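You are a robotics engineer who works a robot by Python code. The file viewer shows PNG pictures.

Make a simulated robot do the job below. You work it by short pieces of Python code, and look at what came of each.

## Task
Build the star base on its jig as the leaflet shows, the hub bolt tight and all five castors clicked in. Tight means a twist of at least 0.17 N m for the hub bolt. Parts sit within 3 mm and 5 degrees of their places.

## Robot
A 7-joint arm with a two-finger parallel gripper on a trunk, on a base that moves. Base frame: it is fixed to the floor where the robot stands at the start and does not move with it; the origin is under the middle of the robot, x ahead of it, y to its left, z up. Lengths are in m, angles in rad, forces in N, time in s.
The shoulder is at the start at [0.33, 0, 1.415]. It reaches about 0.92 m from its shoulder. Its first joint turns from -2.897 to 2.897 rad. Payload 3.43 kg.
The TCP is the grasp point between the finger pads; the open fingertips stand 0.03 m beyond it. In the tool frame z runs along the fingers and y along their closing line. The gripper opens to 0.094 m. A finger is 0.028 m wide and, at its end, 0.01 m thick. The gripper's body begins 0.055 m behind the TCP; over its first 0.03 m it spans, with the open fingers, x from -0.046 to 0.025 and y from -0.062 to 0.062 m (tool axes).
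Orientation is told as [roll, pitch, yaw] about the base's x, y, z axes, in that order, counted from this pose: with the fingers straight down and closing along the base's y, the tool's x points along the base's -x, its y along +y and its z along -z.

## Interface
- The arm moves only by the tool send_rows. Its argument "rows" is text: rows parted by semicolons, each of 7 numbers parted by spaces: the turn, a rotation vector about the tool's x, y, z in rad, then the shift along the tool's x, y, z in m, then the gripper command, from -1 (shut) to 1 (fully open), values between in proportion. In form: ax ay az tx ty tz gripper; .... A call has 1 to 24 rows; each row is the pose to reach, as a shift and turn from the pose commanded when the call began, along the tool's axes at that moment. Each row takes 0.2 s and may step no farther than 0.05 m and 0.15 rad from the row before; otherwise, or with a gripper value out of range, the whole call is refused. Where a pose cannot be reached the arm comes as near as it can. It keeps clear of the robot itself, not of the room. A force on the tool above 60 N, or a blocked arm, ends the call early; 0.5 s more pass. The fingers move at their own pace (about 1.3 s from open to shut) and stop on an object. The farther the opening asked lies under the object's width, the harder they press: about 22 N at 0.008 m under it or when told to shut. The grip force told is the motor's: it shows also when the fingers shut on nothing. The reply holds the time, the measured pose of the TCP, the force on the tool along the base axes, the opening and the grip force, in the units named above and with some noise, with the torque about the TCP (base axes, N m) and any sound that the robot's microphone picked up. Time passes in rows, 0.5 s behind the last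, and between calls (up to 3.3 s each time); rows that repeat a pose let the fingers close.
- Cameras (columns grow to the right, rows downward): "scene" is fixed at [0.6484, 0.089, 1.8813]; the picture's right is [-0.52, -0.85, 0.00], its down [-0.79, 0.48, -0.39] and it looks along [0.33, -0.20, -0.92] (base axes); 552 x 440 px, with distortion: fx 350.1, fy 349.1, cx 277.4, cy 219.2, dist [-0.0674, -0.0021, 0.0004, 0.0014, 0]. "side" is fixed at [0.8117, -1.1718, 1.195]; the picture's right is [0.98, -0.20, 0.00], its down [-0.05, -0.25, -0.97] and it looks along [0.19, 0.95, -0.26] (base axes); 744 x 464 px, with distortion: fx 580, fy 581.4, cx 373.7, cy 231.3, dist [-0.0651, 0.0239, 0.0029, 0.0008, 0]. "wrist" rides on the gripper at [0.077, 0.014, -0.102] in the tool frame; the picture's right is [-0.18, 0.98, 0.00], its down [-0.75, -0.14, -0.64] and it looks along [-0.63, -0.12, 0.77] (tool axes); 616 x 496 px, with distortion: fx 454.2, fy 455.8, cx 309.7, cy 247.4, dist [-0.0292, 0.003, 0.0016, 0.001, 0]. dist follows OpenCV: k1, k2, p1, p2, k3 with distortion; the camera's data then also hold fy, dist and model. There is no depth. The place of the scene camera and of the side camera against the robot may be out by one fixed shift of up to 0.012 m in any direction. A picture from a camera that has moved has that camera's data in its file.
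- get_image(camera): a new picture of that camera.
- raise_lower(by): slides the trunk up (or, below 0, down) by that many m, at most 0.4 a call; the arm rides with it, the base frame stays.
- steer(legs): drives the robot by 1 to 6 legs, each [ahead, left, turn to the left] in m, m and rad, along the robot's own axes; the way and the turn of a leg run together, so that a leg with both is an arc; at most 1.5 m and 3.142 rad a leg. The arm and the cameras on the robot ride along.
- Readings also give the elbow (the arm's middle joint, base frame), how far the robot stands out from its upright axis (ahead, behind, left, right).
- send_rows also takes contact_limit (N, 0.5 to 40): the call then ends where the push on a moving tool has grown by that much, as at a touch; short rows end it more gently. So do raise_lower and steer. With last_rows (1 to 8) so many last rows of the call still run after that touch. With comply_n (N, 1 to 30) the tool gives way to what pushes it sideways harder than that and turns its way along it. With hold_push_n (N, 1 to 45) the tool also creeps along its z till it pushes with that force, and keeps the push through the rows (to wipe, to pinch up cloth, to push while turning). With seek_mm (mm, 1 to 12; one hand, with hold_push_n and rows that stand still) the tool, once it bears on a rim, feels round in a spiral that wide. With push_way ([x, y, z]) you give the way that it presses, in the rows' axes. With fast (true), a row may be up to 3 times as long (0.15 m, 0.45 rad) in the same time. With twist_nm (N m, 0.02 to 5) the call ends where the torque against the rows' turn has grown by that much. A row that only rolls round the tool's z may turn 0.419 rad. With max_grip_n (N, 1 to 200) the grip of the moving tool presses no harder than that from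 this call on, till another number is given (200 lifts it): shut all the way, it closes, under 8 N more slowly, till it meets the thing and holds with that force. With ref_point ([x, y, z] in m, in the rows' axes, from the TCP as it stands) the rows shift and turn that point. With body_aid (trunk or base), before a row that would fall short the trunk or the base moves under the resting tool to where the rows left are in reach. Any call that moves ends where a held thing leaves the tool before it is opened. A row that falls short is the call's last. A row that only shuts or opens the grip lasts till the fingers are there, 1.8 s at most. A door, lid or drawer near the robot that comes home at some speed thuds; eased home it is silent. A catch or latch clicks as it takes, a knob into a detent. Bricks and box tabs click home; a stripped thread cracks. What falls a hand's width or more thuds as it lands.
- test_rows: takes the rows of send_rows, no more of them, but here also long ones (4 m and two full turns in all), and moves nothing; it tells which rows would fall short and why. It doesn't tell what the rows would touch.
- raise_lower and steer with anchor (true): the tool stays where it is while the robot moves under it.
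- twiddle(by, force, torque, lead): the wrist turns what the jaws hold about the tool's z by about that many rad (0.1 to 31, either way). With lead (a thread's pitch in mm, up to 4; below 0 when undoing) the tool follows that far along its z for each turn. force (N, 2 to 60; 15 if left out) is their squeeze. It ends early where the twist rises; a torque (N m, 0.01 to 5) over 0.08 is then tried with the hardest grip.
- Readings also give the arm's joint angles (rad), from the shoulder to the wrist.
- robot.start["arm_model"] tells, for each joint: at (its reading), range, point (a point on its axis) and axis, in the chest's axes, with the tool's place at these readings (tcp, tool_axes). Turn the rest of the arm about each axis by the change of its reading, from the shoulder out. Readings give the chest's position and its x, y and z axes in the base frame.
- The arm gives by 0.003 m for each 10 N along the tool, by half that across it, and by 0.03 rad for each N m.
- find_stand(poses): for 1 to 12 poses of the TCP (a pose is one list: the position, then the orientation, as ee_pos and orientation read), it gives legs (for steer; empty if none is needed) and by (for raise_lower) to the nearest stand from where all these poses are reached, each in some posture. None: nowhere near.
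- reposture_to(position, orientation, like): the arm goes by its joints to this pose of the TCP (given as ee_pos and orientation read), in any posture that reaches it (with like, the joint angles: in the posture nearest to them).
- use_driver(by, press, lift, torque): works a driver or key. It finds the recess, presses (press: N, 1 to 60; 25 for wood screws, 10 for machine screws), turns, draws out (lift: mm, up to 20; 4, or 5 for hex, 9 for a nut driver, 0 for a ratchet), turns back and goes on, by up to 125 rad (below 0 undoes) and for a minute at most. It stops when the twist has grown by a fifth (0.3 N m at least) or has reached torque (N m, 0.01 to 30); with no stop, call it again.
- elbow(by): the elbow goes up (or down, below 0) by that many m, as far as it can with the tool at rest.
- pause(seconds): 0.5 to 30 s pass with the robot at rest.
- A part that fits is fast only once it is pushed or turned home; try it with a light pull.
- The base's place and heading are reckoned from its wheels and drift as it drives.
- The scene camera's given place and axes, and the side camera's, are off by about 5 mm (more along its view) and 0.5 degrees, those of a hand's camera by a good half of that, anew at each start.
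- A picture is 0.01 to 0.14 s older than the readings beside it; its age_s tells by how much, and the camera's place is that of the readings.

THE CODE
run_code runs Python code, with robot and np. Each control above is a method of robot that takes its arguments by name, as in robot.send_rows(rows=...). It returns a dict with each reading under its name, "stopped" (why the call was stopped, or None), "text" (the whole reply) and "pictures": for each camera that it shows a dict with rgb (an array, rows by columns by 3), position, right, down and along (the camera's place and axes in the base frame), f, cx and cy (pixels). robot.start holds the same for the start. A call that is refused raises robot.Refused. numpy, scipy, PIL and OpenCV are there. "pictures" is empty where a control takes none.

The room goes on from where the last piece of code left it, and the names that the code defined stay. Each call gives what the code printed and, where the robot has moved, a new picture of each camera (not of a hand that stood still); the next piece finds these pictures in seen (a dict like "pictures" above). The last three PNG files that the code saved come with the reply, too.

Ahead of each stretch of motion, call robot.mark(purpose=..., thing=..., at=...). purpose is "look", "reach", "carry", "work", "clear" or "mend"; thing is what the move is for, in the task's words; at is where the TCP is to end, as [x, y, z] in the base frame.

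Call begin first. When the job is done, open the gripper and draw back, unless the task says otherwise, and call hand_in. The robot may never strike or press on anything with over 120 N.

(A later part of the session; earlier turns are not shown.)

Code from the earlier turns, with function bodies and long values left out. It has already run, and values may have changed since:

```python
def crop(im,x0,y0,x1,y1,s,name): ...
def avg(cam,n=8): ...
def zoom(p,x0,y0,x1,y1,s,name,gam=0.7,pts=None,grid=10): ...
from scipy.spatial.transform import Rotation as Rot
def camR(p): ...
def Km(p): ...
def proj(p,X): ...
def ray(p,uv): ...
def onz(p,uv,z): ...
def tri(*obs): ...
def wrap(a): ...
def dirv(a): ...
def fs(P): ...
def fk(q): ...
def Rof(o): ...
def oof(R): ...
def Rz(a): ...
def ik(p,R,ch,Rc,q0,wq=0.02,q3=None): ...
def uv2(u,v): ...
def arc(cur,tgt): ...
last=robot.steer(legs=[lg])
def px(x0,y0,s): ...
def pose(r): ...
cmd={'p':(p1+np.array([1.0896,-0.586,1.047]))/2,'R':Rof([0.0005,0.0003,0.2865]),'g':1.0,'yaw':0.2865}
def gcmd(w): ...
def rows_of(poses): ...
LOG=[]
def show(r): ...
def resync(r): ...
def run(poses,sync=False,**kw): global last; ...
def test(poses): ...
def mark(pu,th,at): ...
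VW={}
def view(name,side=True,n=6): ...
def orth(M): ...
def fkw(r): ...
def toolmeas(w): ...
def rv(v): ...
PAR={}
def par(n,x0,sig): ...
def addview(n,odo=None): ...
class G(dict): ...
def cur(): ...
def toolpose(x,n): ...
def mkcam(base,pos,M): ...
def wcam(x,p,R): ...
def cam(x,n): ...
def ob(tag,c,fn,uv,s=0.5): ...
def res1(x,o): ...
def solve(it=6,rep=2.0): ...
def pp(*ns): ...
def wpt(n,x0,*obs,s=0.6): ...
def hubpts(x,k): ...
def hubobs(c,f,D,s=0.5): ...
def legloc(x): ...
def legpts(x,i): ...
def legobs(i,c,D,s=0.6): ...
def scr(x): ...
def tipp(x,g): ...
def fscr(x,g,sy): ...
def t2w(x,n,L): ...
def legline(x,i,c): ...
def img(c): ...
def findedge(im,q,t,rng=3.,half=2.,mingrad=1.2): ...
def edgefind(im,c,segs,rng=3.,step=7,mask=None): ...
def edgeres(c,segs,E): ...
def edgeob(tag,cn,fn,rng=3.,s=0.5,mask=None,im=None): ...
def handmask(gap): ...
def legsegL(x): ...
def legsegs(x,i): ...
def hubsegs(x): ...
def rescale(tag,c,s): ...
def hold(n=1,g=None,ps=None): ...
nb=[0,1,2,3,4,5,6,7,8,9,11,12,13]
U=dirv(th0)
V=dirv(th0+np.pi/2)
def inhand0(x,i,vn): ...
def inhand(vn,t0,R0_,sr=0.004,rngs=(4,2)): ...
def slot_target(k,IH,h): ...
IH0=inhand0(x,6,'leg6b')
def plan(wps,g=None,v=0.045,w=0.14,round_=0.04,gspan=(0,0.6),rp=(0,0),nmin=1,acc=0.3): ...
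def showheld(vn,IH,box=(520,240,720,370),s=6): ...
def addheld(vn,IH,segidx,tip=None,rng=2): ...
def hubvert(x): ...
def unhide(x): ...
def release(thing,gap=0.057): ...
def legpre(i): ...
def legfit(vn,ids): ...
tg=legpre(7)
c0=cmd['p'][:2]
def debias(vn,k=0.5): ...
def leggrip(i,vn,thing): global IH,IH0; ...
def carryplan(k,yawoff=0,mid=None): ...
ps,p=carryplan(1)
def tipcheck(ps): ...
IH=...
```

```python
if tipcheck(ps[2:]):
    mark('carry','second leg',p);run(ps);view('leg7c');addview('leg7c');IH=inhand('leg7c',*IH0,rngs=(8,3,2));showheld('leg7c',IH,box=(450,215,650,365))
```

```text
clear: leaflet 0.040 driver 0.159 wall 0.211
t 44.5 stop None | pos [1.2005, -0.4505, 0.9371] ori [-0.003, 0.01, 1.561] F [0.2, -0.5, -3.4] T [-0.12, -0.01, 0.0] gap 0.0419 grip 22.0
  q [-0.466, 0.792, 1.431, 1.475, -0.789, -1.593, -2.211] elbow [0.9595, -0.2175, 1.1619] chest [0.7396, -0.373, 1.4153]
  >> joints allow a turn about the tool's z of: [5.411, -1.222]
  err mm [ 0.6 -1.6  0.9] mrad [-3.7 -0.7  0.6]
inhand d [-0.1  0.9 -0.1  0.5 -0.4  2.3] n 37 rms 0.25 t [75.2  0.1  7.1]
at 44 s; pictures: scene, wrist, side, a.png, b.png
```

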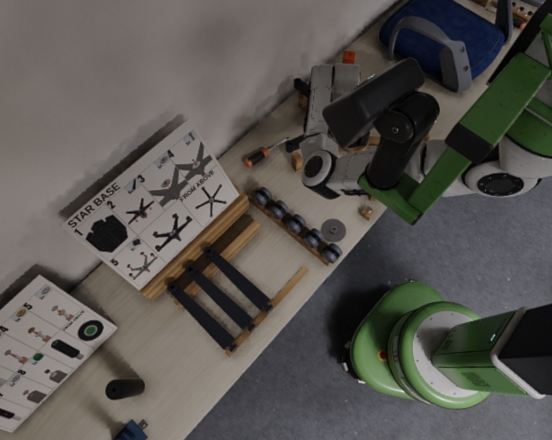

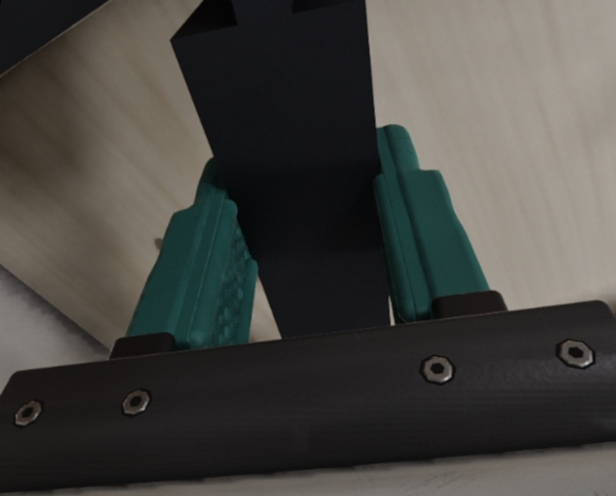

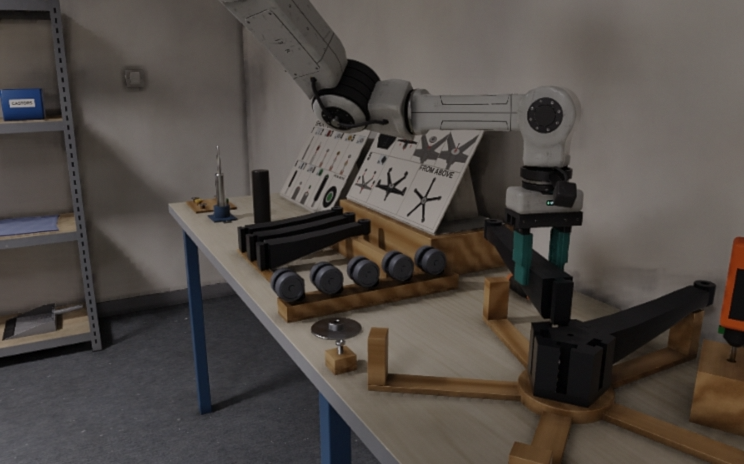

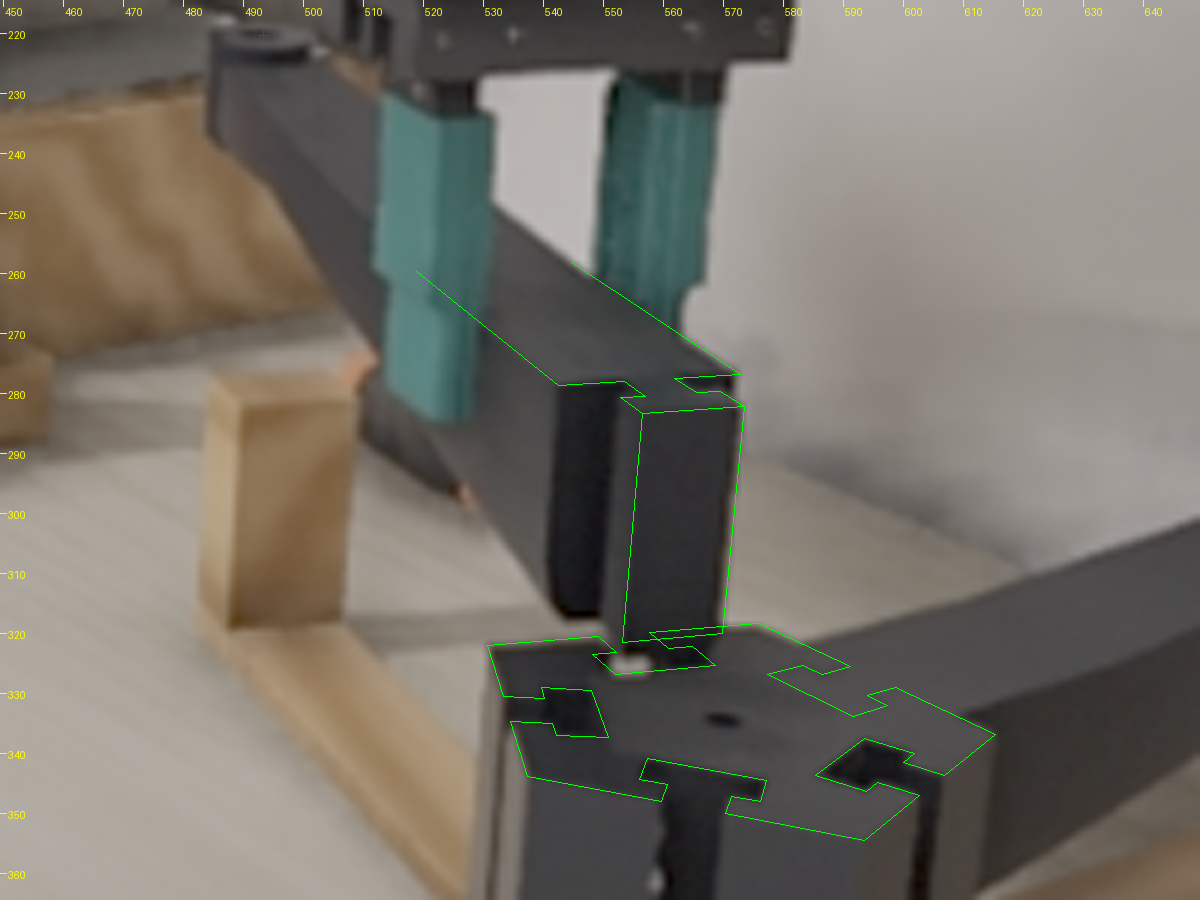

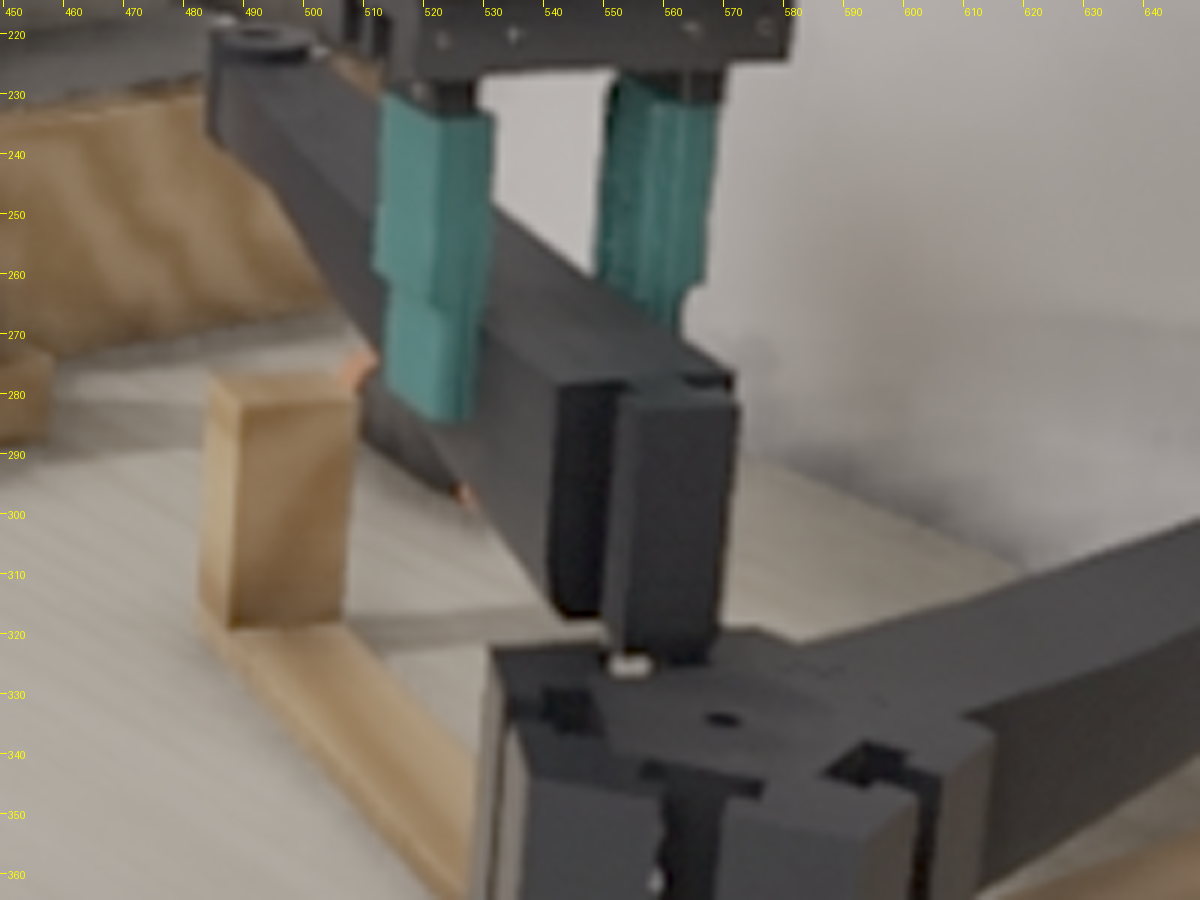

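```python
addheld('leg7c',IH,[4,9,11,12],px(450,215,6)(261,35));f=px(450,215,6)
ob('scr_leg7c','side',lambda x:t2w(x,'leg7c',scr(x)),[f(765,26),f(693,30),f(516,36),f(443,39)],0.6)
solve(3,2.);pp('hub','v_leg7c','ih_leg7c')
def insert(k,vn,thing):
    x=cur();p,yaw,tilt,R=slot_target(k,IH,0.0055);yaw=cmd['yaw']+wrap(yaw-cmd['yaw']);pm,Rm=toolpose(x,vn)
    e=pm-cmd['p'];print('off',(e*1e3).round(1));pt=p-0.5*e*[1,1,0]
    ps=plan([[*pt,yaw],[*pt[:2],pt[2]-0.012,yaw]],v=0.0016,rp=tilt,acc=0.7,round_=0)
    mark('work',thing,[*pt[:2],pt[2]-0.0585]);r=run(ps,contact_limit=4.5)
    if r['stopped']: return False
    return seat(thing,pt[2]-0.0585,tilt)
def seat(thing,zs,tilt=None):
    F=np.array(last['ft_force']);pt=cmd['p']+np.array([*F[:2],0])*0.0002;yaw=cmd['yaw']
    ps=plan([[*pt[:2],pt[2]-0.005,yaw],[*pt[:2],zs+0.002,yaw]],v=0.005,rp=tilt,acc=0.5,round_=0)
    b=ps[-1];ps+=[(b[0]-[0,0,0.001*i],*b[1:]) for i in range(1,7)]
    r=run(ps,contact_limit=7);print('seat z',zs,'->',r['ee_pos'][2]);return abs(r['ee_pos'][2]-zs)<0.002
ok=insert(1,'leg7c','second leg into its hub slot');view('leg7d');addview('leg7d');showheld('leg7d',IH,box=(450,245,650,395))
```

```text
hub [1198.9 -550.6  869.2  301.7] +- [0.5 0.6 0.6 2.4]
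v_leg7c [-0.1  0.2  0.3 -0.1 -0.   0. ] +- [0.3 0.4 0.3 1.  1.  1. ]
ih_leg7c [-0.  -0.  -0.   0.1  0.1 -0.1] +- [0.2 0.2 0.4 2.  2.5 1.8]
off [ 0.1 -1.5  1.4]
t 46.5 stop stopped in row 8: the force on the tool changed by as much as was asked; the commanded pose now lies on the row's line, as far along as the tool got | pos [1.2016, -0.4497, 0.9296] ori [-0.001, 0.01, 1.561] F [0.1, 0.2, -2.8] T [-0.11, 0.02, 0.01] gap 0.0419 grip 22.0
  q [-0.466, 0.794, 1.445, 1.456, -0.792, -1.571, -2.208] elbow [0.9595, -0.2175, 1.1619] chest [0.7396, -0.373, 1.4151]
  >> joints allow a turn about the tool's z of: [5.411, -1.222]
  >> stopped in row 8: the force on the tool changed by as much as was asked; the commanded pose now lies on the row's line, as far along as the tool got
  err mm [ 1.5 -1.5  7.1] mrad [-4.2  1.5  0. ]
at 47 s; pictures: scene, wrist, side, a.png, b.png
```

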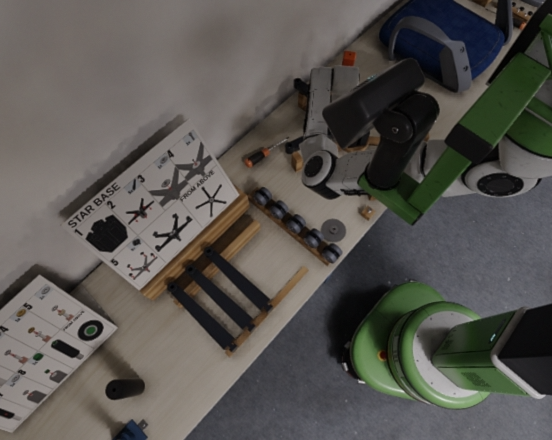

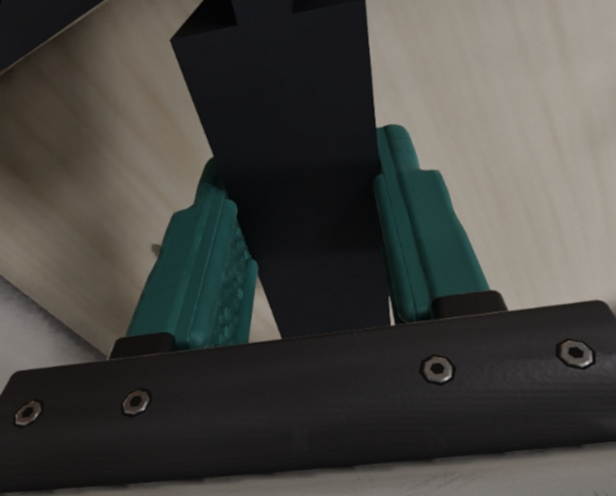

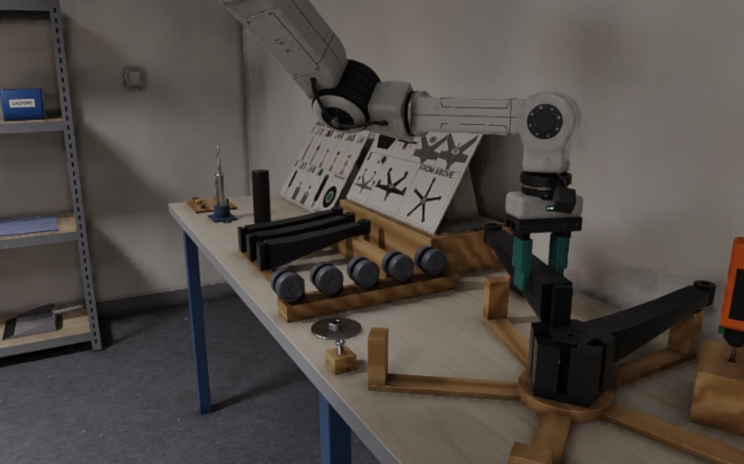

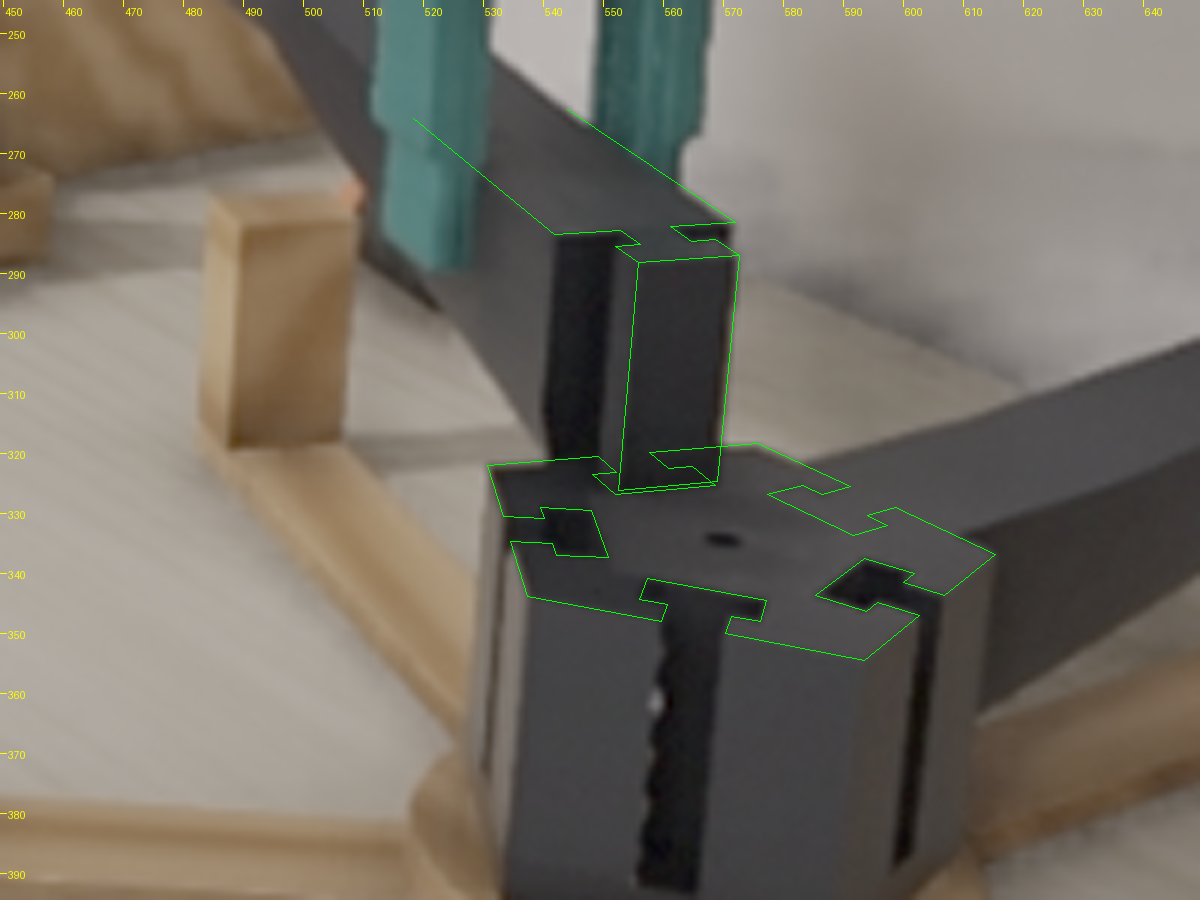

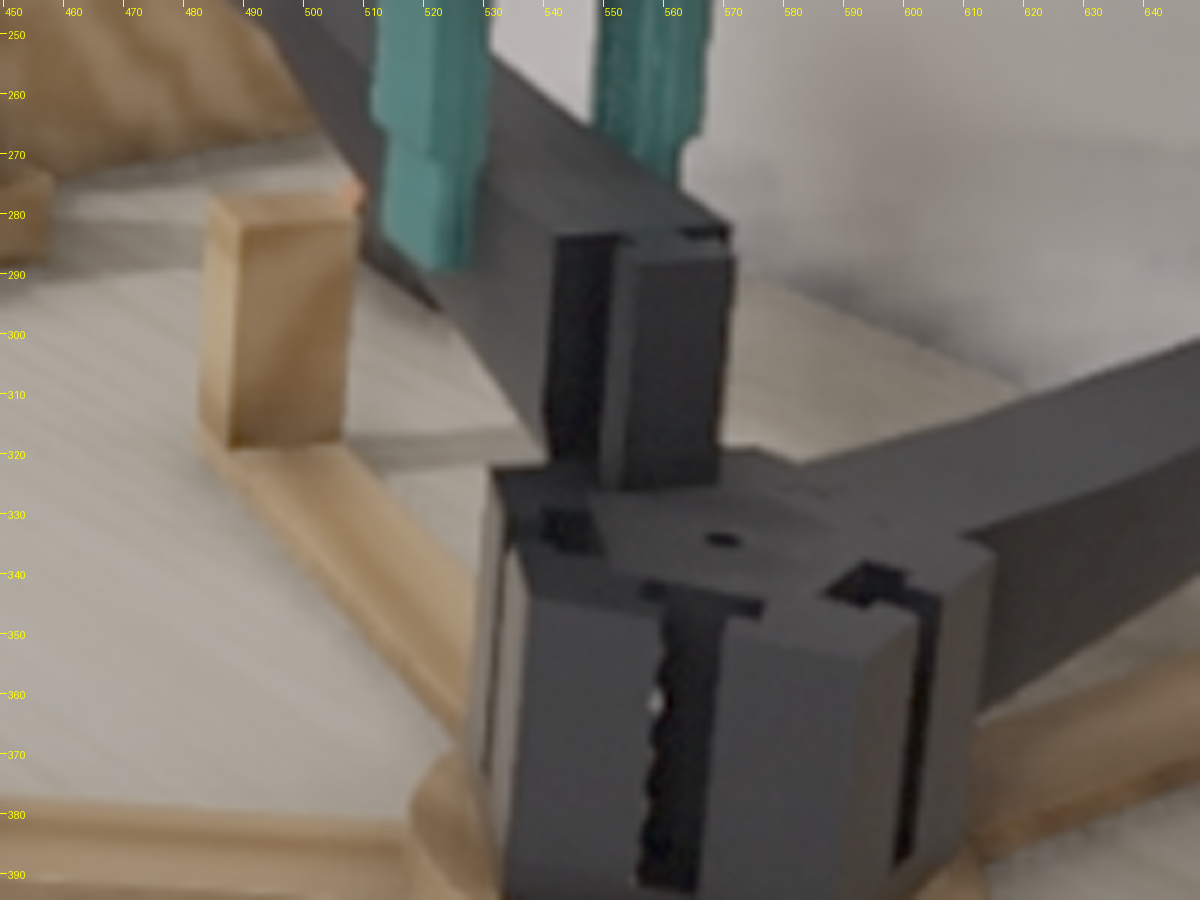

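```python
def run(poses,sync=False,**kw):
    global last
    for i in range(0,len(poses),24):
        ch=poses[i:i+24];start=(cmd['p'],cmd['R'],cmd['g'],cmd['yaw'])
        last=robot.send_rows(rows=rows_of(ch),**kw)
        cmd['p'],cmd['R'],cmd['g'],cmd['yaw']=np.array(ch[-1][0]),ch[-1][1],ch[-1][2],ch[-1][3]
        pm,Rm=pose(last)
        if last['stopped'] and "row's line" in last['stopped']:
            best=None
            for a,b in zip([start]+ch[:-1],ch):
                d=b[0]-a[0];t=np.clip((pm-a[0])@d/max(d@d,1e-12),0,1);q=a[0]+t*d;e=np.linalg.norm(q-pm)
                if best is None or e<best[0]: best=(e,q,b)
            cmd['p']=best[1];cmd['R'],cmd['g'],cmd['yaw']=best[2][1:]
        elif last['stopped'] or sync: resync(last)
        err=pm-cmd['p'];er=Rot.from_matrix(Rm@cmd['R'].T).as_rotvec()
        LOG.append((dict(cmd),{k:v for k,v in last.items() if k!='pictures'}))
        show(last);print('  err mm',(err*1000).round(1),'mrad',(er*1000).round(1))
        if last['stopped']: break
    return last
c=LOG[-1][0];cmd['p']=np.array([*c['p'][:2],cmd['p'][2]]);cmd['R']=c['R'];cmd['yaw']=c['yaw']
inhand('leg7d',*IH0)
pt=cmd['p']+[-0.0005,0.0014,0];yaw=cmd['yaw']
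ps=plan([[*pt,yaw],[*pt[:2],pt[2]-0.007,yaw]],v=0.0012,rp=None,acc=0.7,round_=0)
r=run(ps,contact_limit=5)
if not r['stopped']: ok=seat('second leg',0.876)
view('leg7d');addview('leg7d');showheld('leg7d',IH,box=(450,245,650,395))
```

```text
inhand d [-0.2  0.9 -0.2  0.5 -0.2  2.4] n 38 rms 0.29 t [75.2  0.2  6.9]
t 48.3 stop None | pos [1.2012, -0.4476, 0.923] ori [0.002, 0.01, 1.563] F [-0.2, -1.7, -2.1] T [-0.24, 0.11, -0.09] gap 0.0419 grip 22.0
  q [-0.464, 0.785, 1.443, 1.438, -0.787, -1.562, -2.203] elbow [0.961, -0.2213, 1.1592] chest [0.7395, -0.373, 1.4151]
  >> joints allow a turn about the tool's z of: [5.411, -1.222]
  err mm [ 1.6 -0.8  0.4] mrad [-4.2  4.5  2. ]
t 52.2 stop stopped in row 16: the force on the tool changed by as much as was asked; the commanded pose now lies on the row's line, as far along as the tool got | pos [1.2002, -0.4481, 0.8753] ori [0.003, 0.003, 1.567] F [-0.4, 0.2, -1.6] T [-0.02, -0.01, -0.02] gap 0.0419 grip 21.5
  q [-0.438, 0.73, 1.445, 1.325, -0.73, -1.47, -2.157] elbow [0.9535, -0.2353, 1.1409] chest [0.7395, -0.373, 1.415]
  >> joints allow a turn about the tool's z of: [5.411, -1.222]
  >> stopped in row 16: the force on the tool changed by as much as was asked; the commanded pose now lies on the row's line, as far along as the tool got
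  err mm [ 0.6 -1.   0. ] mrad [2.8 5.5 6. ]
seat z 0.876 -> 0.8753
at 52 s; pictures: scene, wrist, side, a.png, b.png
```

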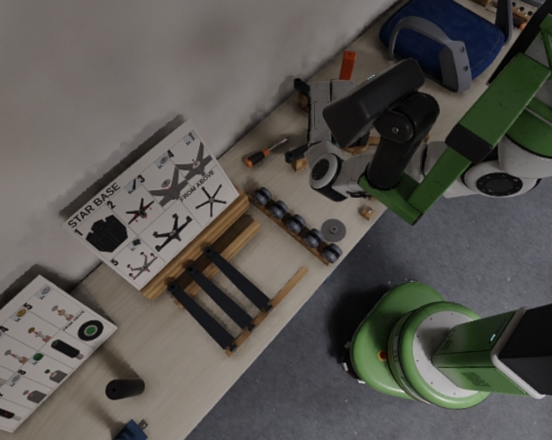

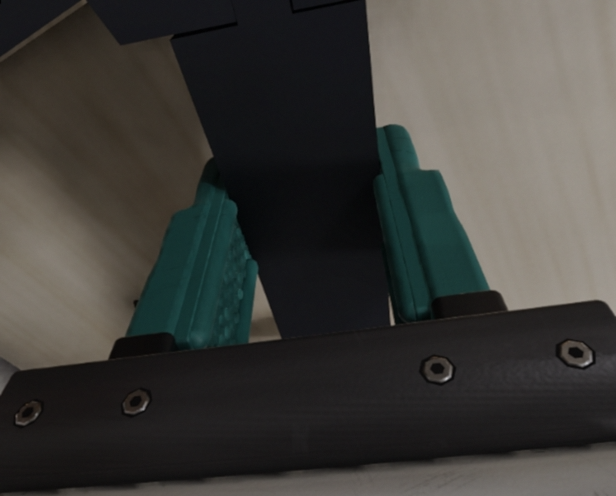

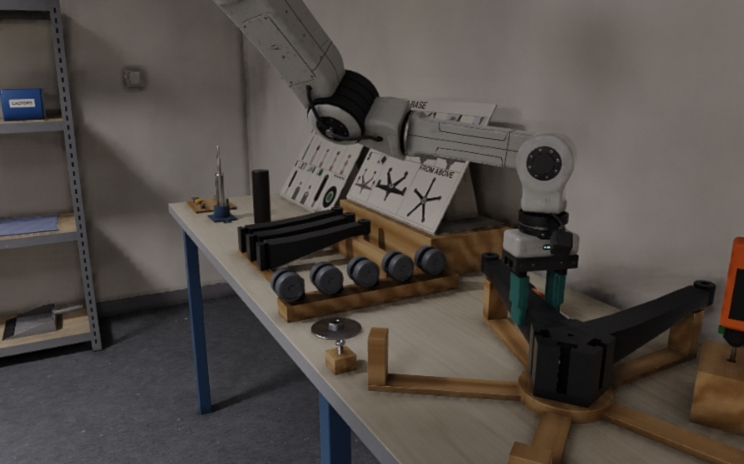

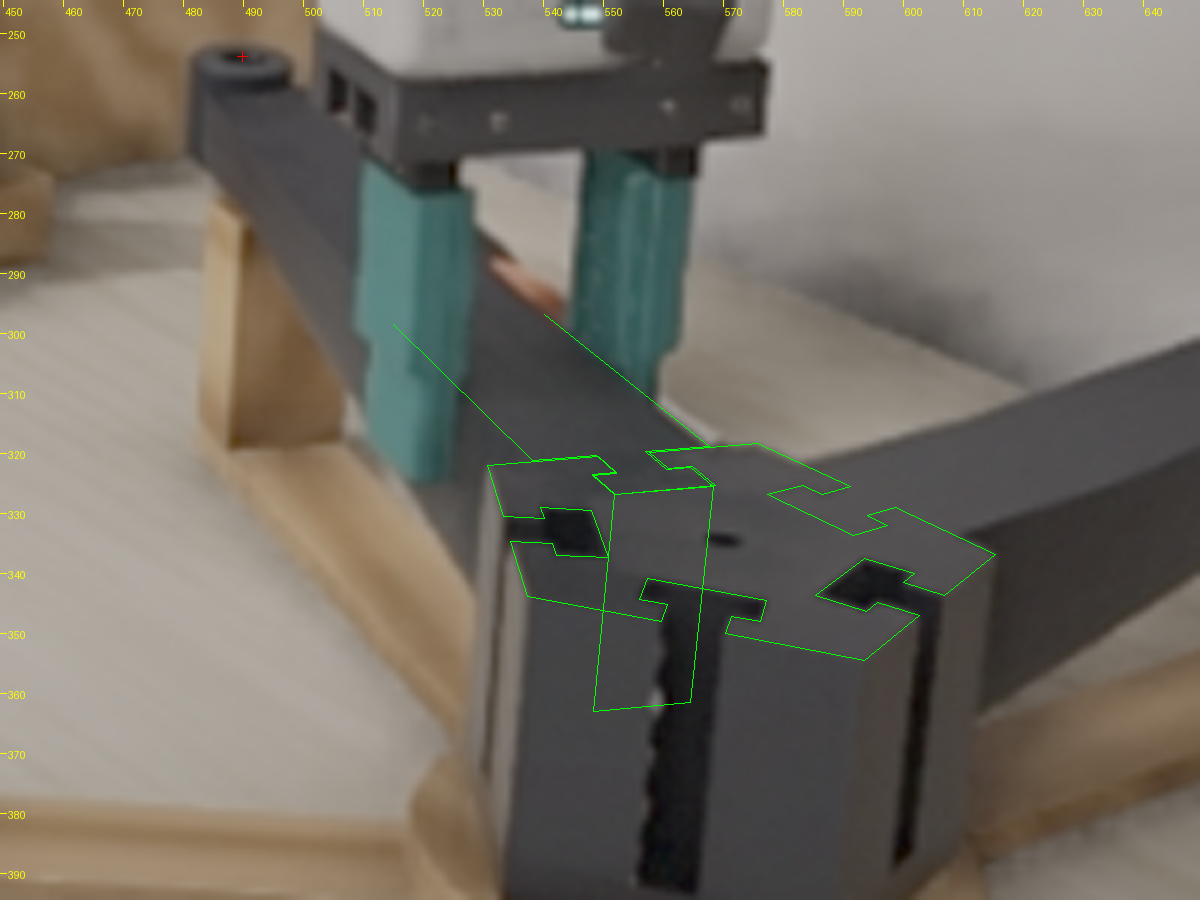

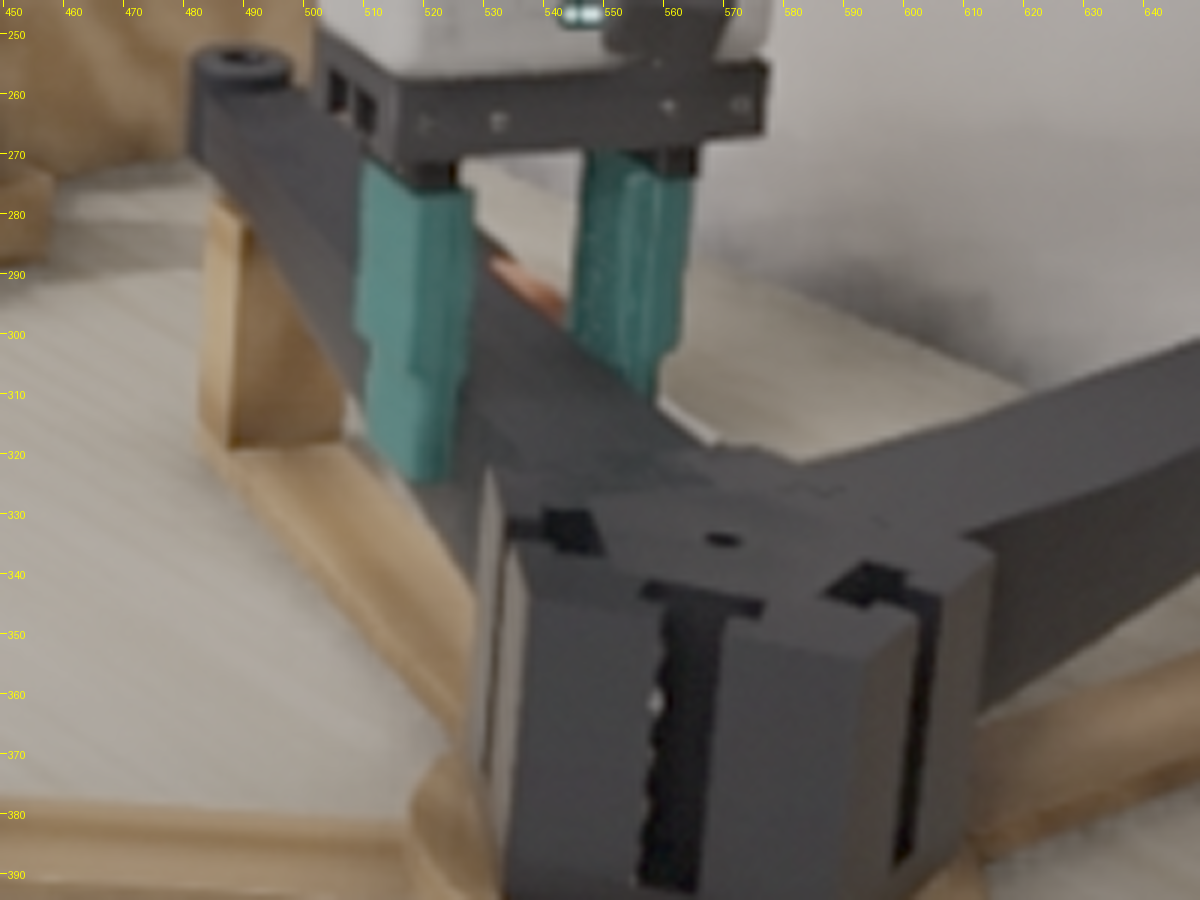

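```python
def seatob(vn,k,IH):
    t=IH[0].copy()
    def fn(x):
        H=x['hub'];a=H[3]+k*2*np.pi/5;r=(x['hubd'][2]+x['hubd'][4])/2-x['legd'][1]/2;p,R=toolpose(x,vn)
        return p+R@t-np.array([*(H[:2]+r*dirv(a)),H[2]])
    print('seat res',(fn(cur())*1e3).round(1));ob('seat'+vn,None,fn,np.zeros(3),0.0004)
seatob('leg7d',1,inhand('leg7d',*IH0));seatob('leg6f',0,(np.array([.0765,-.0001,.0061]),None))
release('second leg')
tg=legpre(3);c0=cmd['p'][:2]
ps=plan([[*c0,0.95,cmd['yaw']],[*(np.array(tg[:2])-0.06*V),0.94,tg[3]+0.05],tg],v=0.048,acc=0.35);test(ps)
mark('reach','third leg',tg);run(ps);legfit('leg3a',[3,4])
```

```text
inhand d [ 0.6  1.  -0.6 -3.9  0.9  3.1] n 36 rms 0.36 t [76.   0.2  6.6]
seat res [ 0.1 -0.   0.1]
seat res [-0.1  0.5 -0. ]
t 53.7 stop None | pos [1.2006, -0.4472, 0.8765] ori [0.002, 0.003, 1.568] F [0.1, 0.5, 0.0] T [0.03, 0.02, -0.02] gap 0.057 grip 0.0
  q [-0.442, 0.73, 1.445, 1.325, -0.728, -1.47, -2.155] elbow [0.9516, -0.2342, 1.1423] chest [0.7395, -0.373, 1.4151]
  >> mean force: [-0.19, 0.08, -0.49]
  >> joints allow a turn about the tool's z of: [5.411, -1.222]
  err mm [ 1.  -0.1  1.2] mrad [2.8 4.5 7. ]
17 rows: every row is in reach
t 57.6 stop None | pos [0.8398, 0.0503, 0.8994] ori [-0.003, -0.002, 0.305] F [0.2, -1.2, -0.3] T [0.02, 0.02, 0.0] gap 0.057 grip 0.2
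  q [-1.791, 1.321, 2.183, 1.438, -1.36, -0.946, 0.185] elbow [0.5965, -0.0472, 1.3011] chest [0.7394, -0.3728, 1.4149]
  >> joints allow a turn about the tool's z of: [2.793, -4.014]
  err mm [-2.6 -1.1  2.4] mrad [-2.3 -2.8  5.4]
leg3 [802.4  38.8 298.7] +- [0.4 0.3 1.7]
leg4 [779.7 109.7 309.6] +- [0.5 0.4 2.3]
v_leg3a [-0.3  0.2 -0.  -0.2 -0.2  0. ] +- [0.2 0.3 0.2 0.9 1.  0.9]
hub [1198.9 -550.5  869.2  301.6] +- [0.3 0.3 0.3 2.2]
at 58 s; pictures: scene, wrist, side, a.png
```

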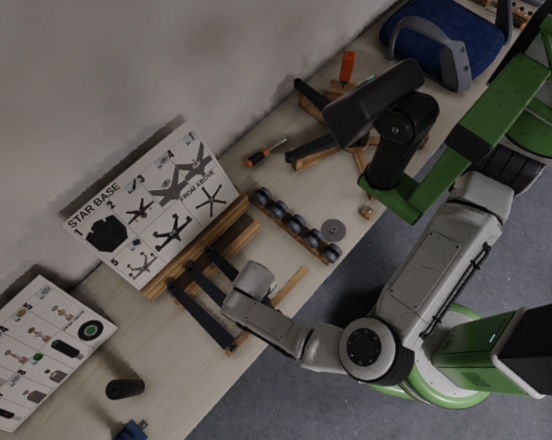

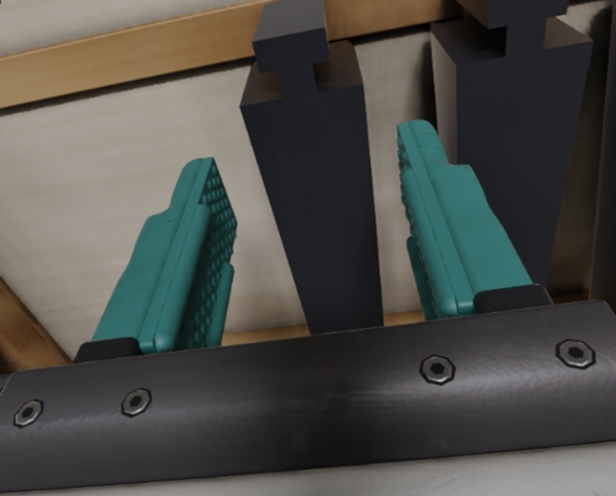

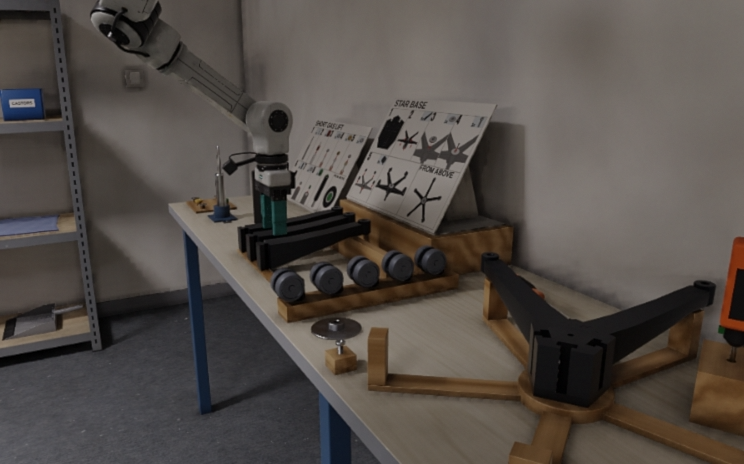

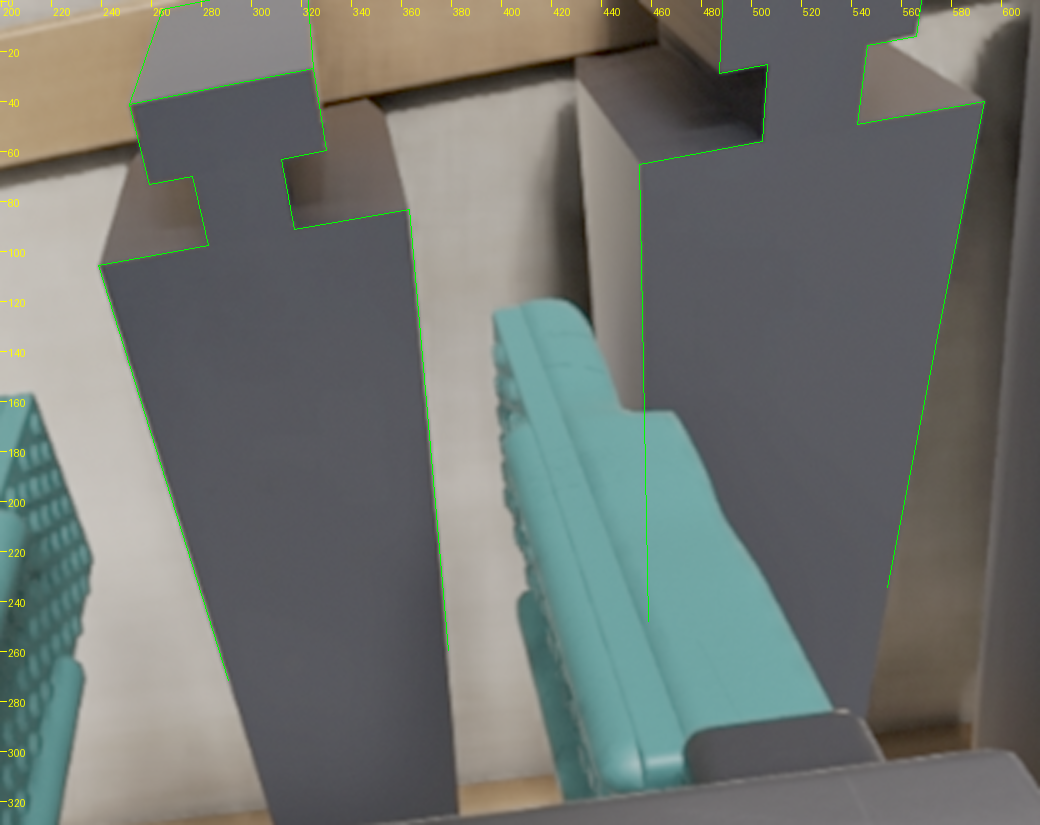

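```python
def debias(vn,k=0.6,kr=0.5):
    p,R=toolpose(cur(),vn);cmd['p']=cmd['p']+k*(p-cmd['p']);e=Rot.from_matrix(R@cmd['R'].T).as_rotvec()*kr;cmd['R']=rv(e)@cmd['R'];cmd['yaw']+=e[2]
def slot_target(k,IH,h,out=0.0007):
    x=cur();H=x['hub'];a=H[3]+k*2*np.pi/5;r=(x['hubd'][2]+x['hubd'][4])/2-x['legd'][1]/2+out
    o=np.array([*(H[:2]+r*dirv(a)),H[2]+h+x['legH'][0]]);R=rv([0,0,a])@IH[1].T
    p=o-R@IH[0];yaw=a+wrap(oof(R)[2]-a);tilt=Rot.from_matrix(R@Rof([0,0,yaw]).T).as_rotvec()
    return p,yaw,tilt[:2],R
def carryplan(k,app,mid=None,left=0.05):
    p,yaw,tilt,R=slot_target(k,IH,0.007)
    c0=cmd['p'][:2];y0=cmd['yaw'];u0=c0@U;v0=c0@V
    wp=[[*c0,0.935,y0],[*uv2(u0,v0-0.05),0.96,y0]]+(mid or [])+[[*(p[:2]+app),0.96,yaw-left*np.sign(yaw-y0)],[*p[:2],0.953,yaw],[*p,yaw]]
    return plan(wp,v=0.045,w=0.145,rp=tilt,acc=0.22),p
debias('leg3a',0.75,0.7);leggrip(3,'leg3b','third leg')
ps,p=carryplan(-1,-0.06*U+0.06*V,left=0.0);test(ps)
if tipcheck(ps[2:]) and 0.041<last['finger_gap']<0.043:
    mark('carry','third leg',p);run(ps);view('leg3c');addview('leg3c');IH=inhand('leg3c',*IH0,rngs=(8,3,2));showheld('leg3c',IH,box=(520,245,720,395))
```

```text
t 60.2 stop None | pos [0.8776, 0.0592, 0.8512] ori [0.002, 0.003, 0.297] F [0.1, 0.4, 0.8] T [0.01, 0.02, -0.02] gap 0.044 grip 21.9
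  q [-1.667, 1.199, 2.154, 1.23, -1.349, -0.925, 0.234] elbow [0.642, -0.0474, 1.2614] chest [0.7394, -0.3728, 1.4149]
  >> joints allow a turn about the tool's z of: [2.793, -3.84]
  err mm [ 1.1 -2.4  0.2] mrad [ 1.   3.5 -1.7]
inhand d [ 0.7 -2.4 -1.7 -0.4  0.5 -9.3] n 21 rms 0.23 t [78.3 -0.2  3.7]
24 rows: every row is in reach
clear: leaflet 0.049 driver 0.065 wall 0.225
at 60 s; pictures: scene, wrist, side
```

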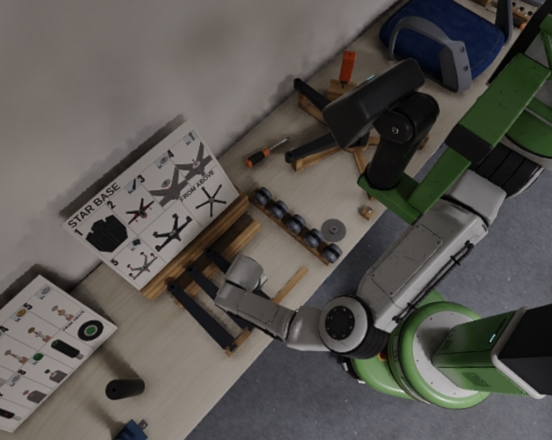

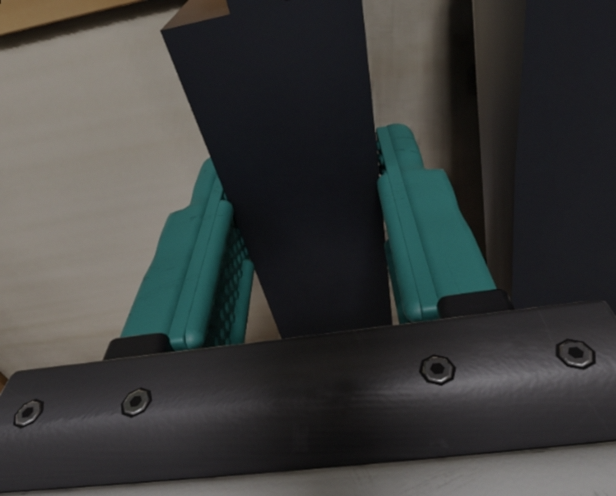

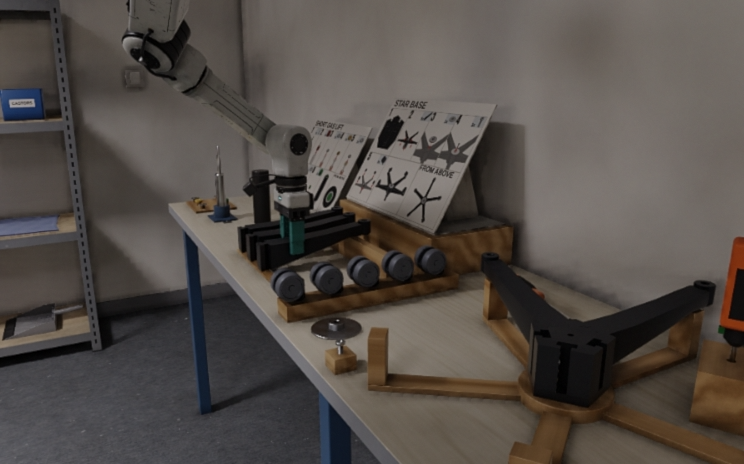

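```python
x=cur();pm,Rm=toolpose(x,'leg3b');o=pm+Rm@IH[0];a=(Rm@IH[1])[:,0]
par('leg8',[*o[:2],np.arctan2(a[1],a[0])],0.05);print(o,PAR['leg8']['x'])
b=(cmd['p'],cmd['R'],gcmd(0.051),cmd['yaw']);up=cmd['p']+[-0.001,0,0.003]
mark('mend','third leg',up);run([b,(up,*b[1:]),(up,b[1],-1,b[3])]);view('leg3b');addview('leg3b')
IH0=inhand0(cur(),8,'leg3b');IH=inhand('leg3b',*IH0,rngs=(8,3,2))
def showih(vn):
    x=cur();ct=cam(x,'tool');zoom(VW[vn],150,0,450,330,3,'c.png',0.5,pts=[proj(ct,s) for s in legsegL(x)@IH[1].T+IH[0]],grid=20)
showih('leg3b')
```

```text
[0.8024 0.0363 0.8472] [0.8024 0.0363 0.308 ]
t 62.4 stop None | pos [0.8766, 0.0597, 0.8544] ori [0.002, 0.004, 0.295] F [-0.2, -1.1, 1.3] T [0.02, 0.03, 0.04] gap 0.042 grip 22.0
  q [-1.674, 1.204, 2.152, 1.241, -1.349, -0.929, 0.234] elbow [0.6407, -0.0463, 1.261] chest [0.7393, -0.3729, 1.4149]
  >> joints allow a turn about the tool's z of: [2.793, -3.84]
  err mm [ 1.1 -1.9  0.4] mrad [ 0.7  4.4 -3.7]
inhand d [-0.8  0.3  0.4  0.1 -0.2  1.2] n 29 rms 0.08 t [76.8 -0.6  8.7]
at 62 s; pictures: scene, wrist, side, c.png
```

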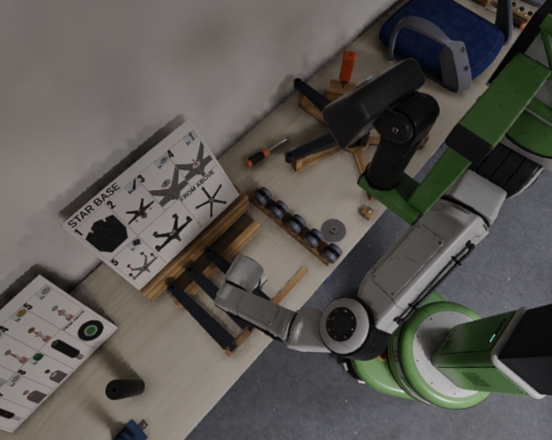

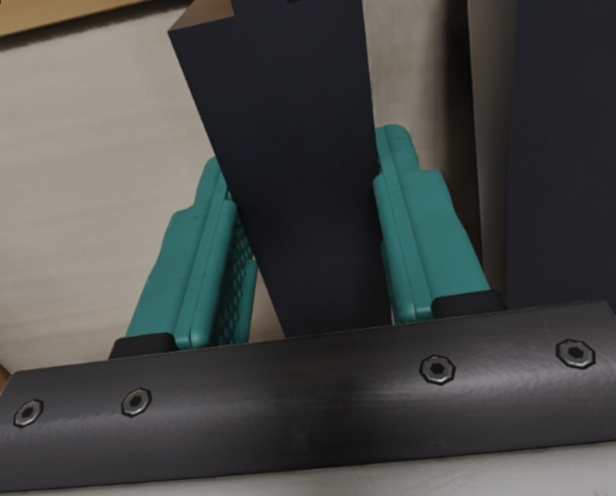

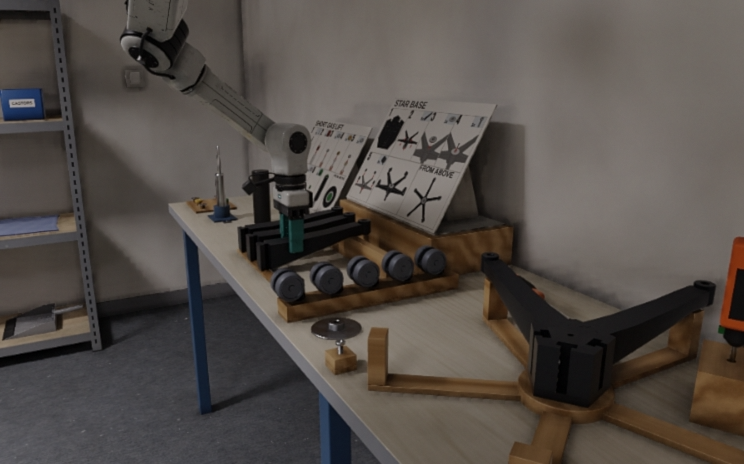

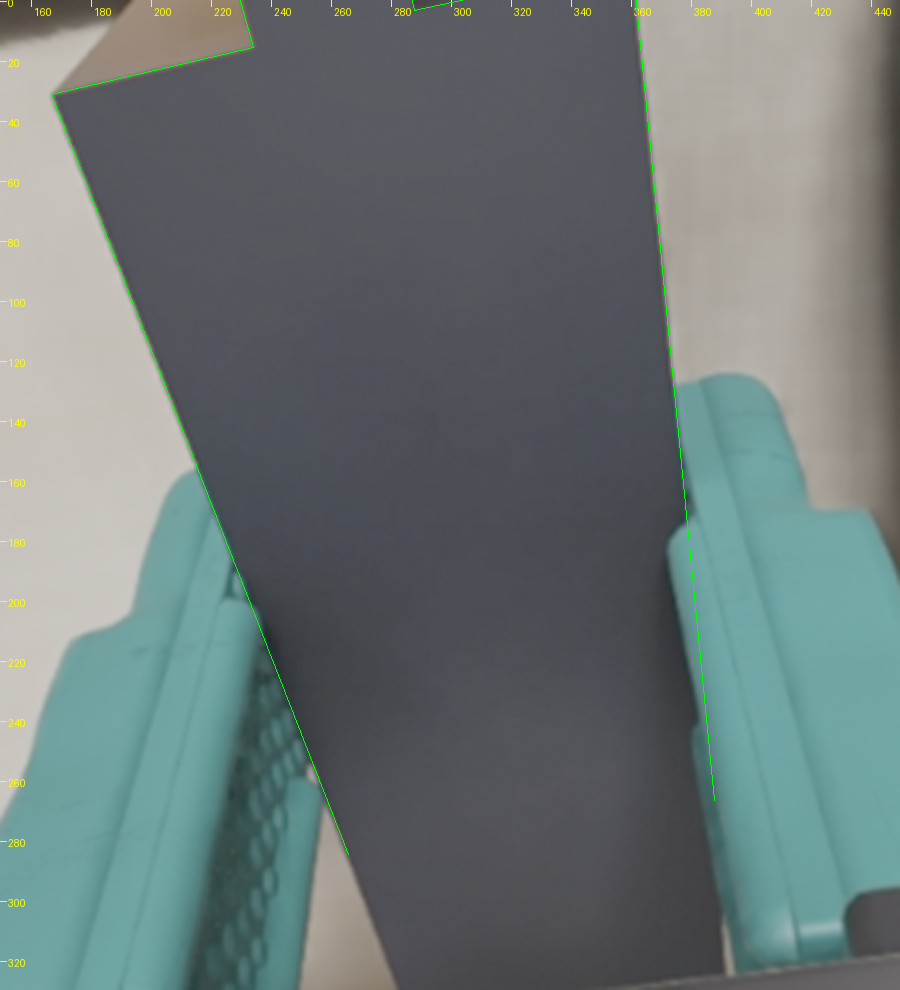

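```python
debias('leg3b',0.3,0.2)
ps,p=carryplan(-1,-0.06*U+0.06*V,left=0.0)
if tipcheck(ps[2:]):
    mark('carry','third leg',p);run(ps);view('leg3c');addview('leg3c');IH=inhand('leg3c',*IH0,rngs=(8,3,2));showheld('leg3c',IH,box=(544,245,744,395))
```

```text
clear: leaflet 0.047 driver 0.065 wall 0.225
t 67.6 stop None | pos [1.258, -0.6383, 0.9379] ori [0.003, 0.006, -0.965] F [0.3, 0.2, -2.7] T [0.11, 0.06, 0.03] gap 0.042 grip 21.9
  q [0.215, 1.11, 1.571, 0.86, -1.208, -1.281, 0.12] elbow [1.0756, -0.3872, 1.2505] chest [0.7396, -0.3731, 1.4155]
  >> joints allow a turn about the tool's z of: [2.793, -3.142]
  err mm [-0.8 -2.9  0.1] mrad [ 2.2  1.  -0. ]
inhand d [-0.8  0.3  0.3  0.1 -0.3  0.7] n 29 rms 0.11 t [76.8 -0.6  8.7]
at 68 s; pictures: scene, wrist, side, a.png, b.png
```

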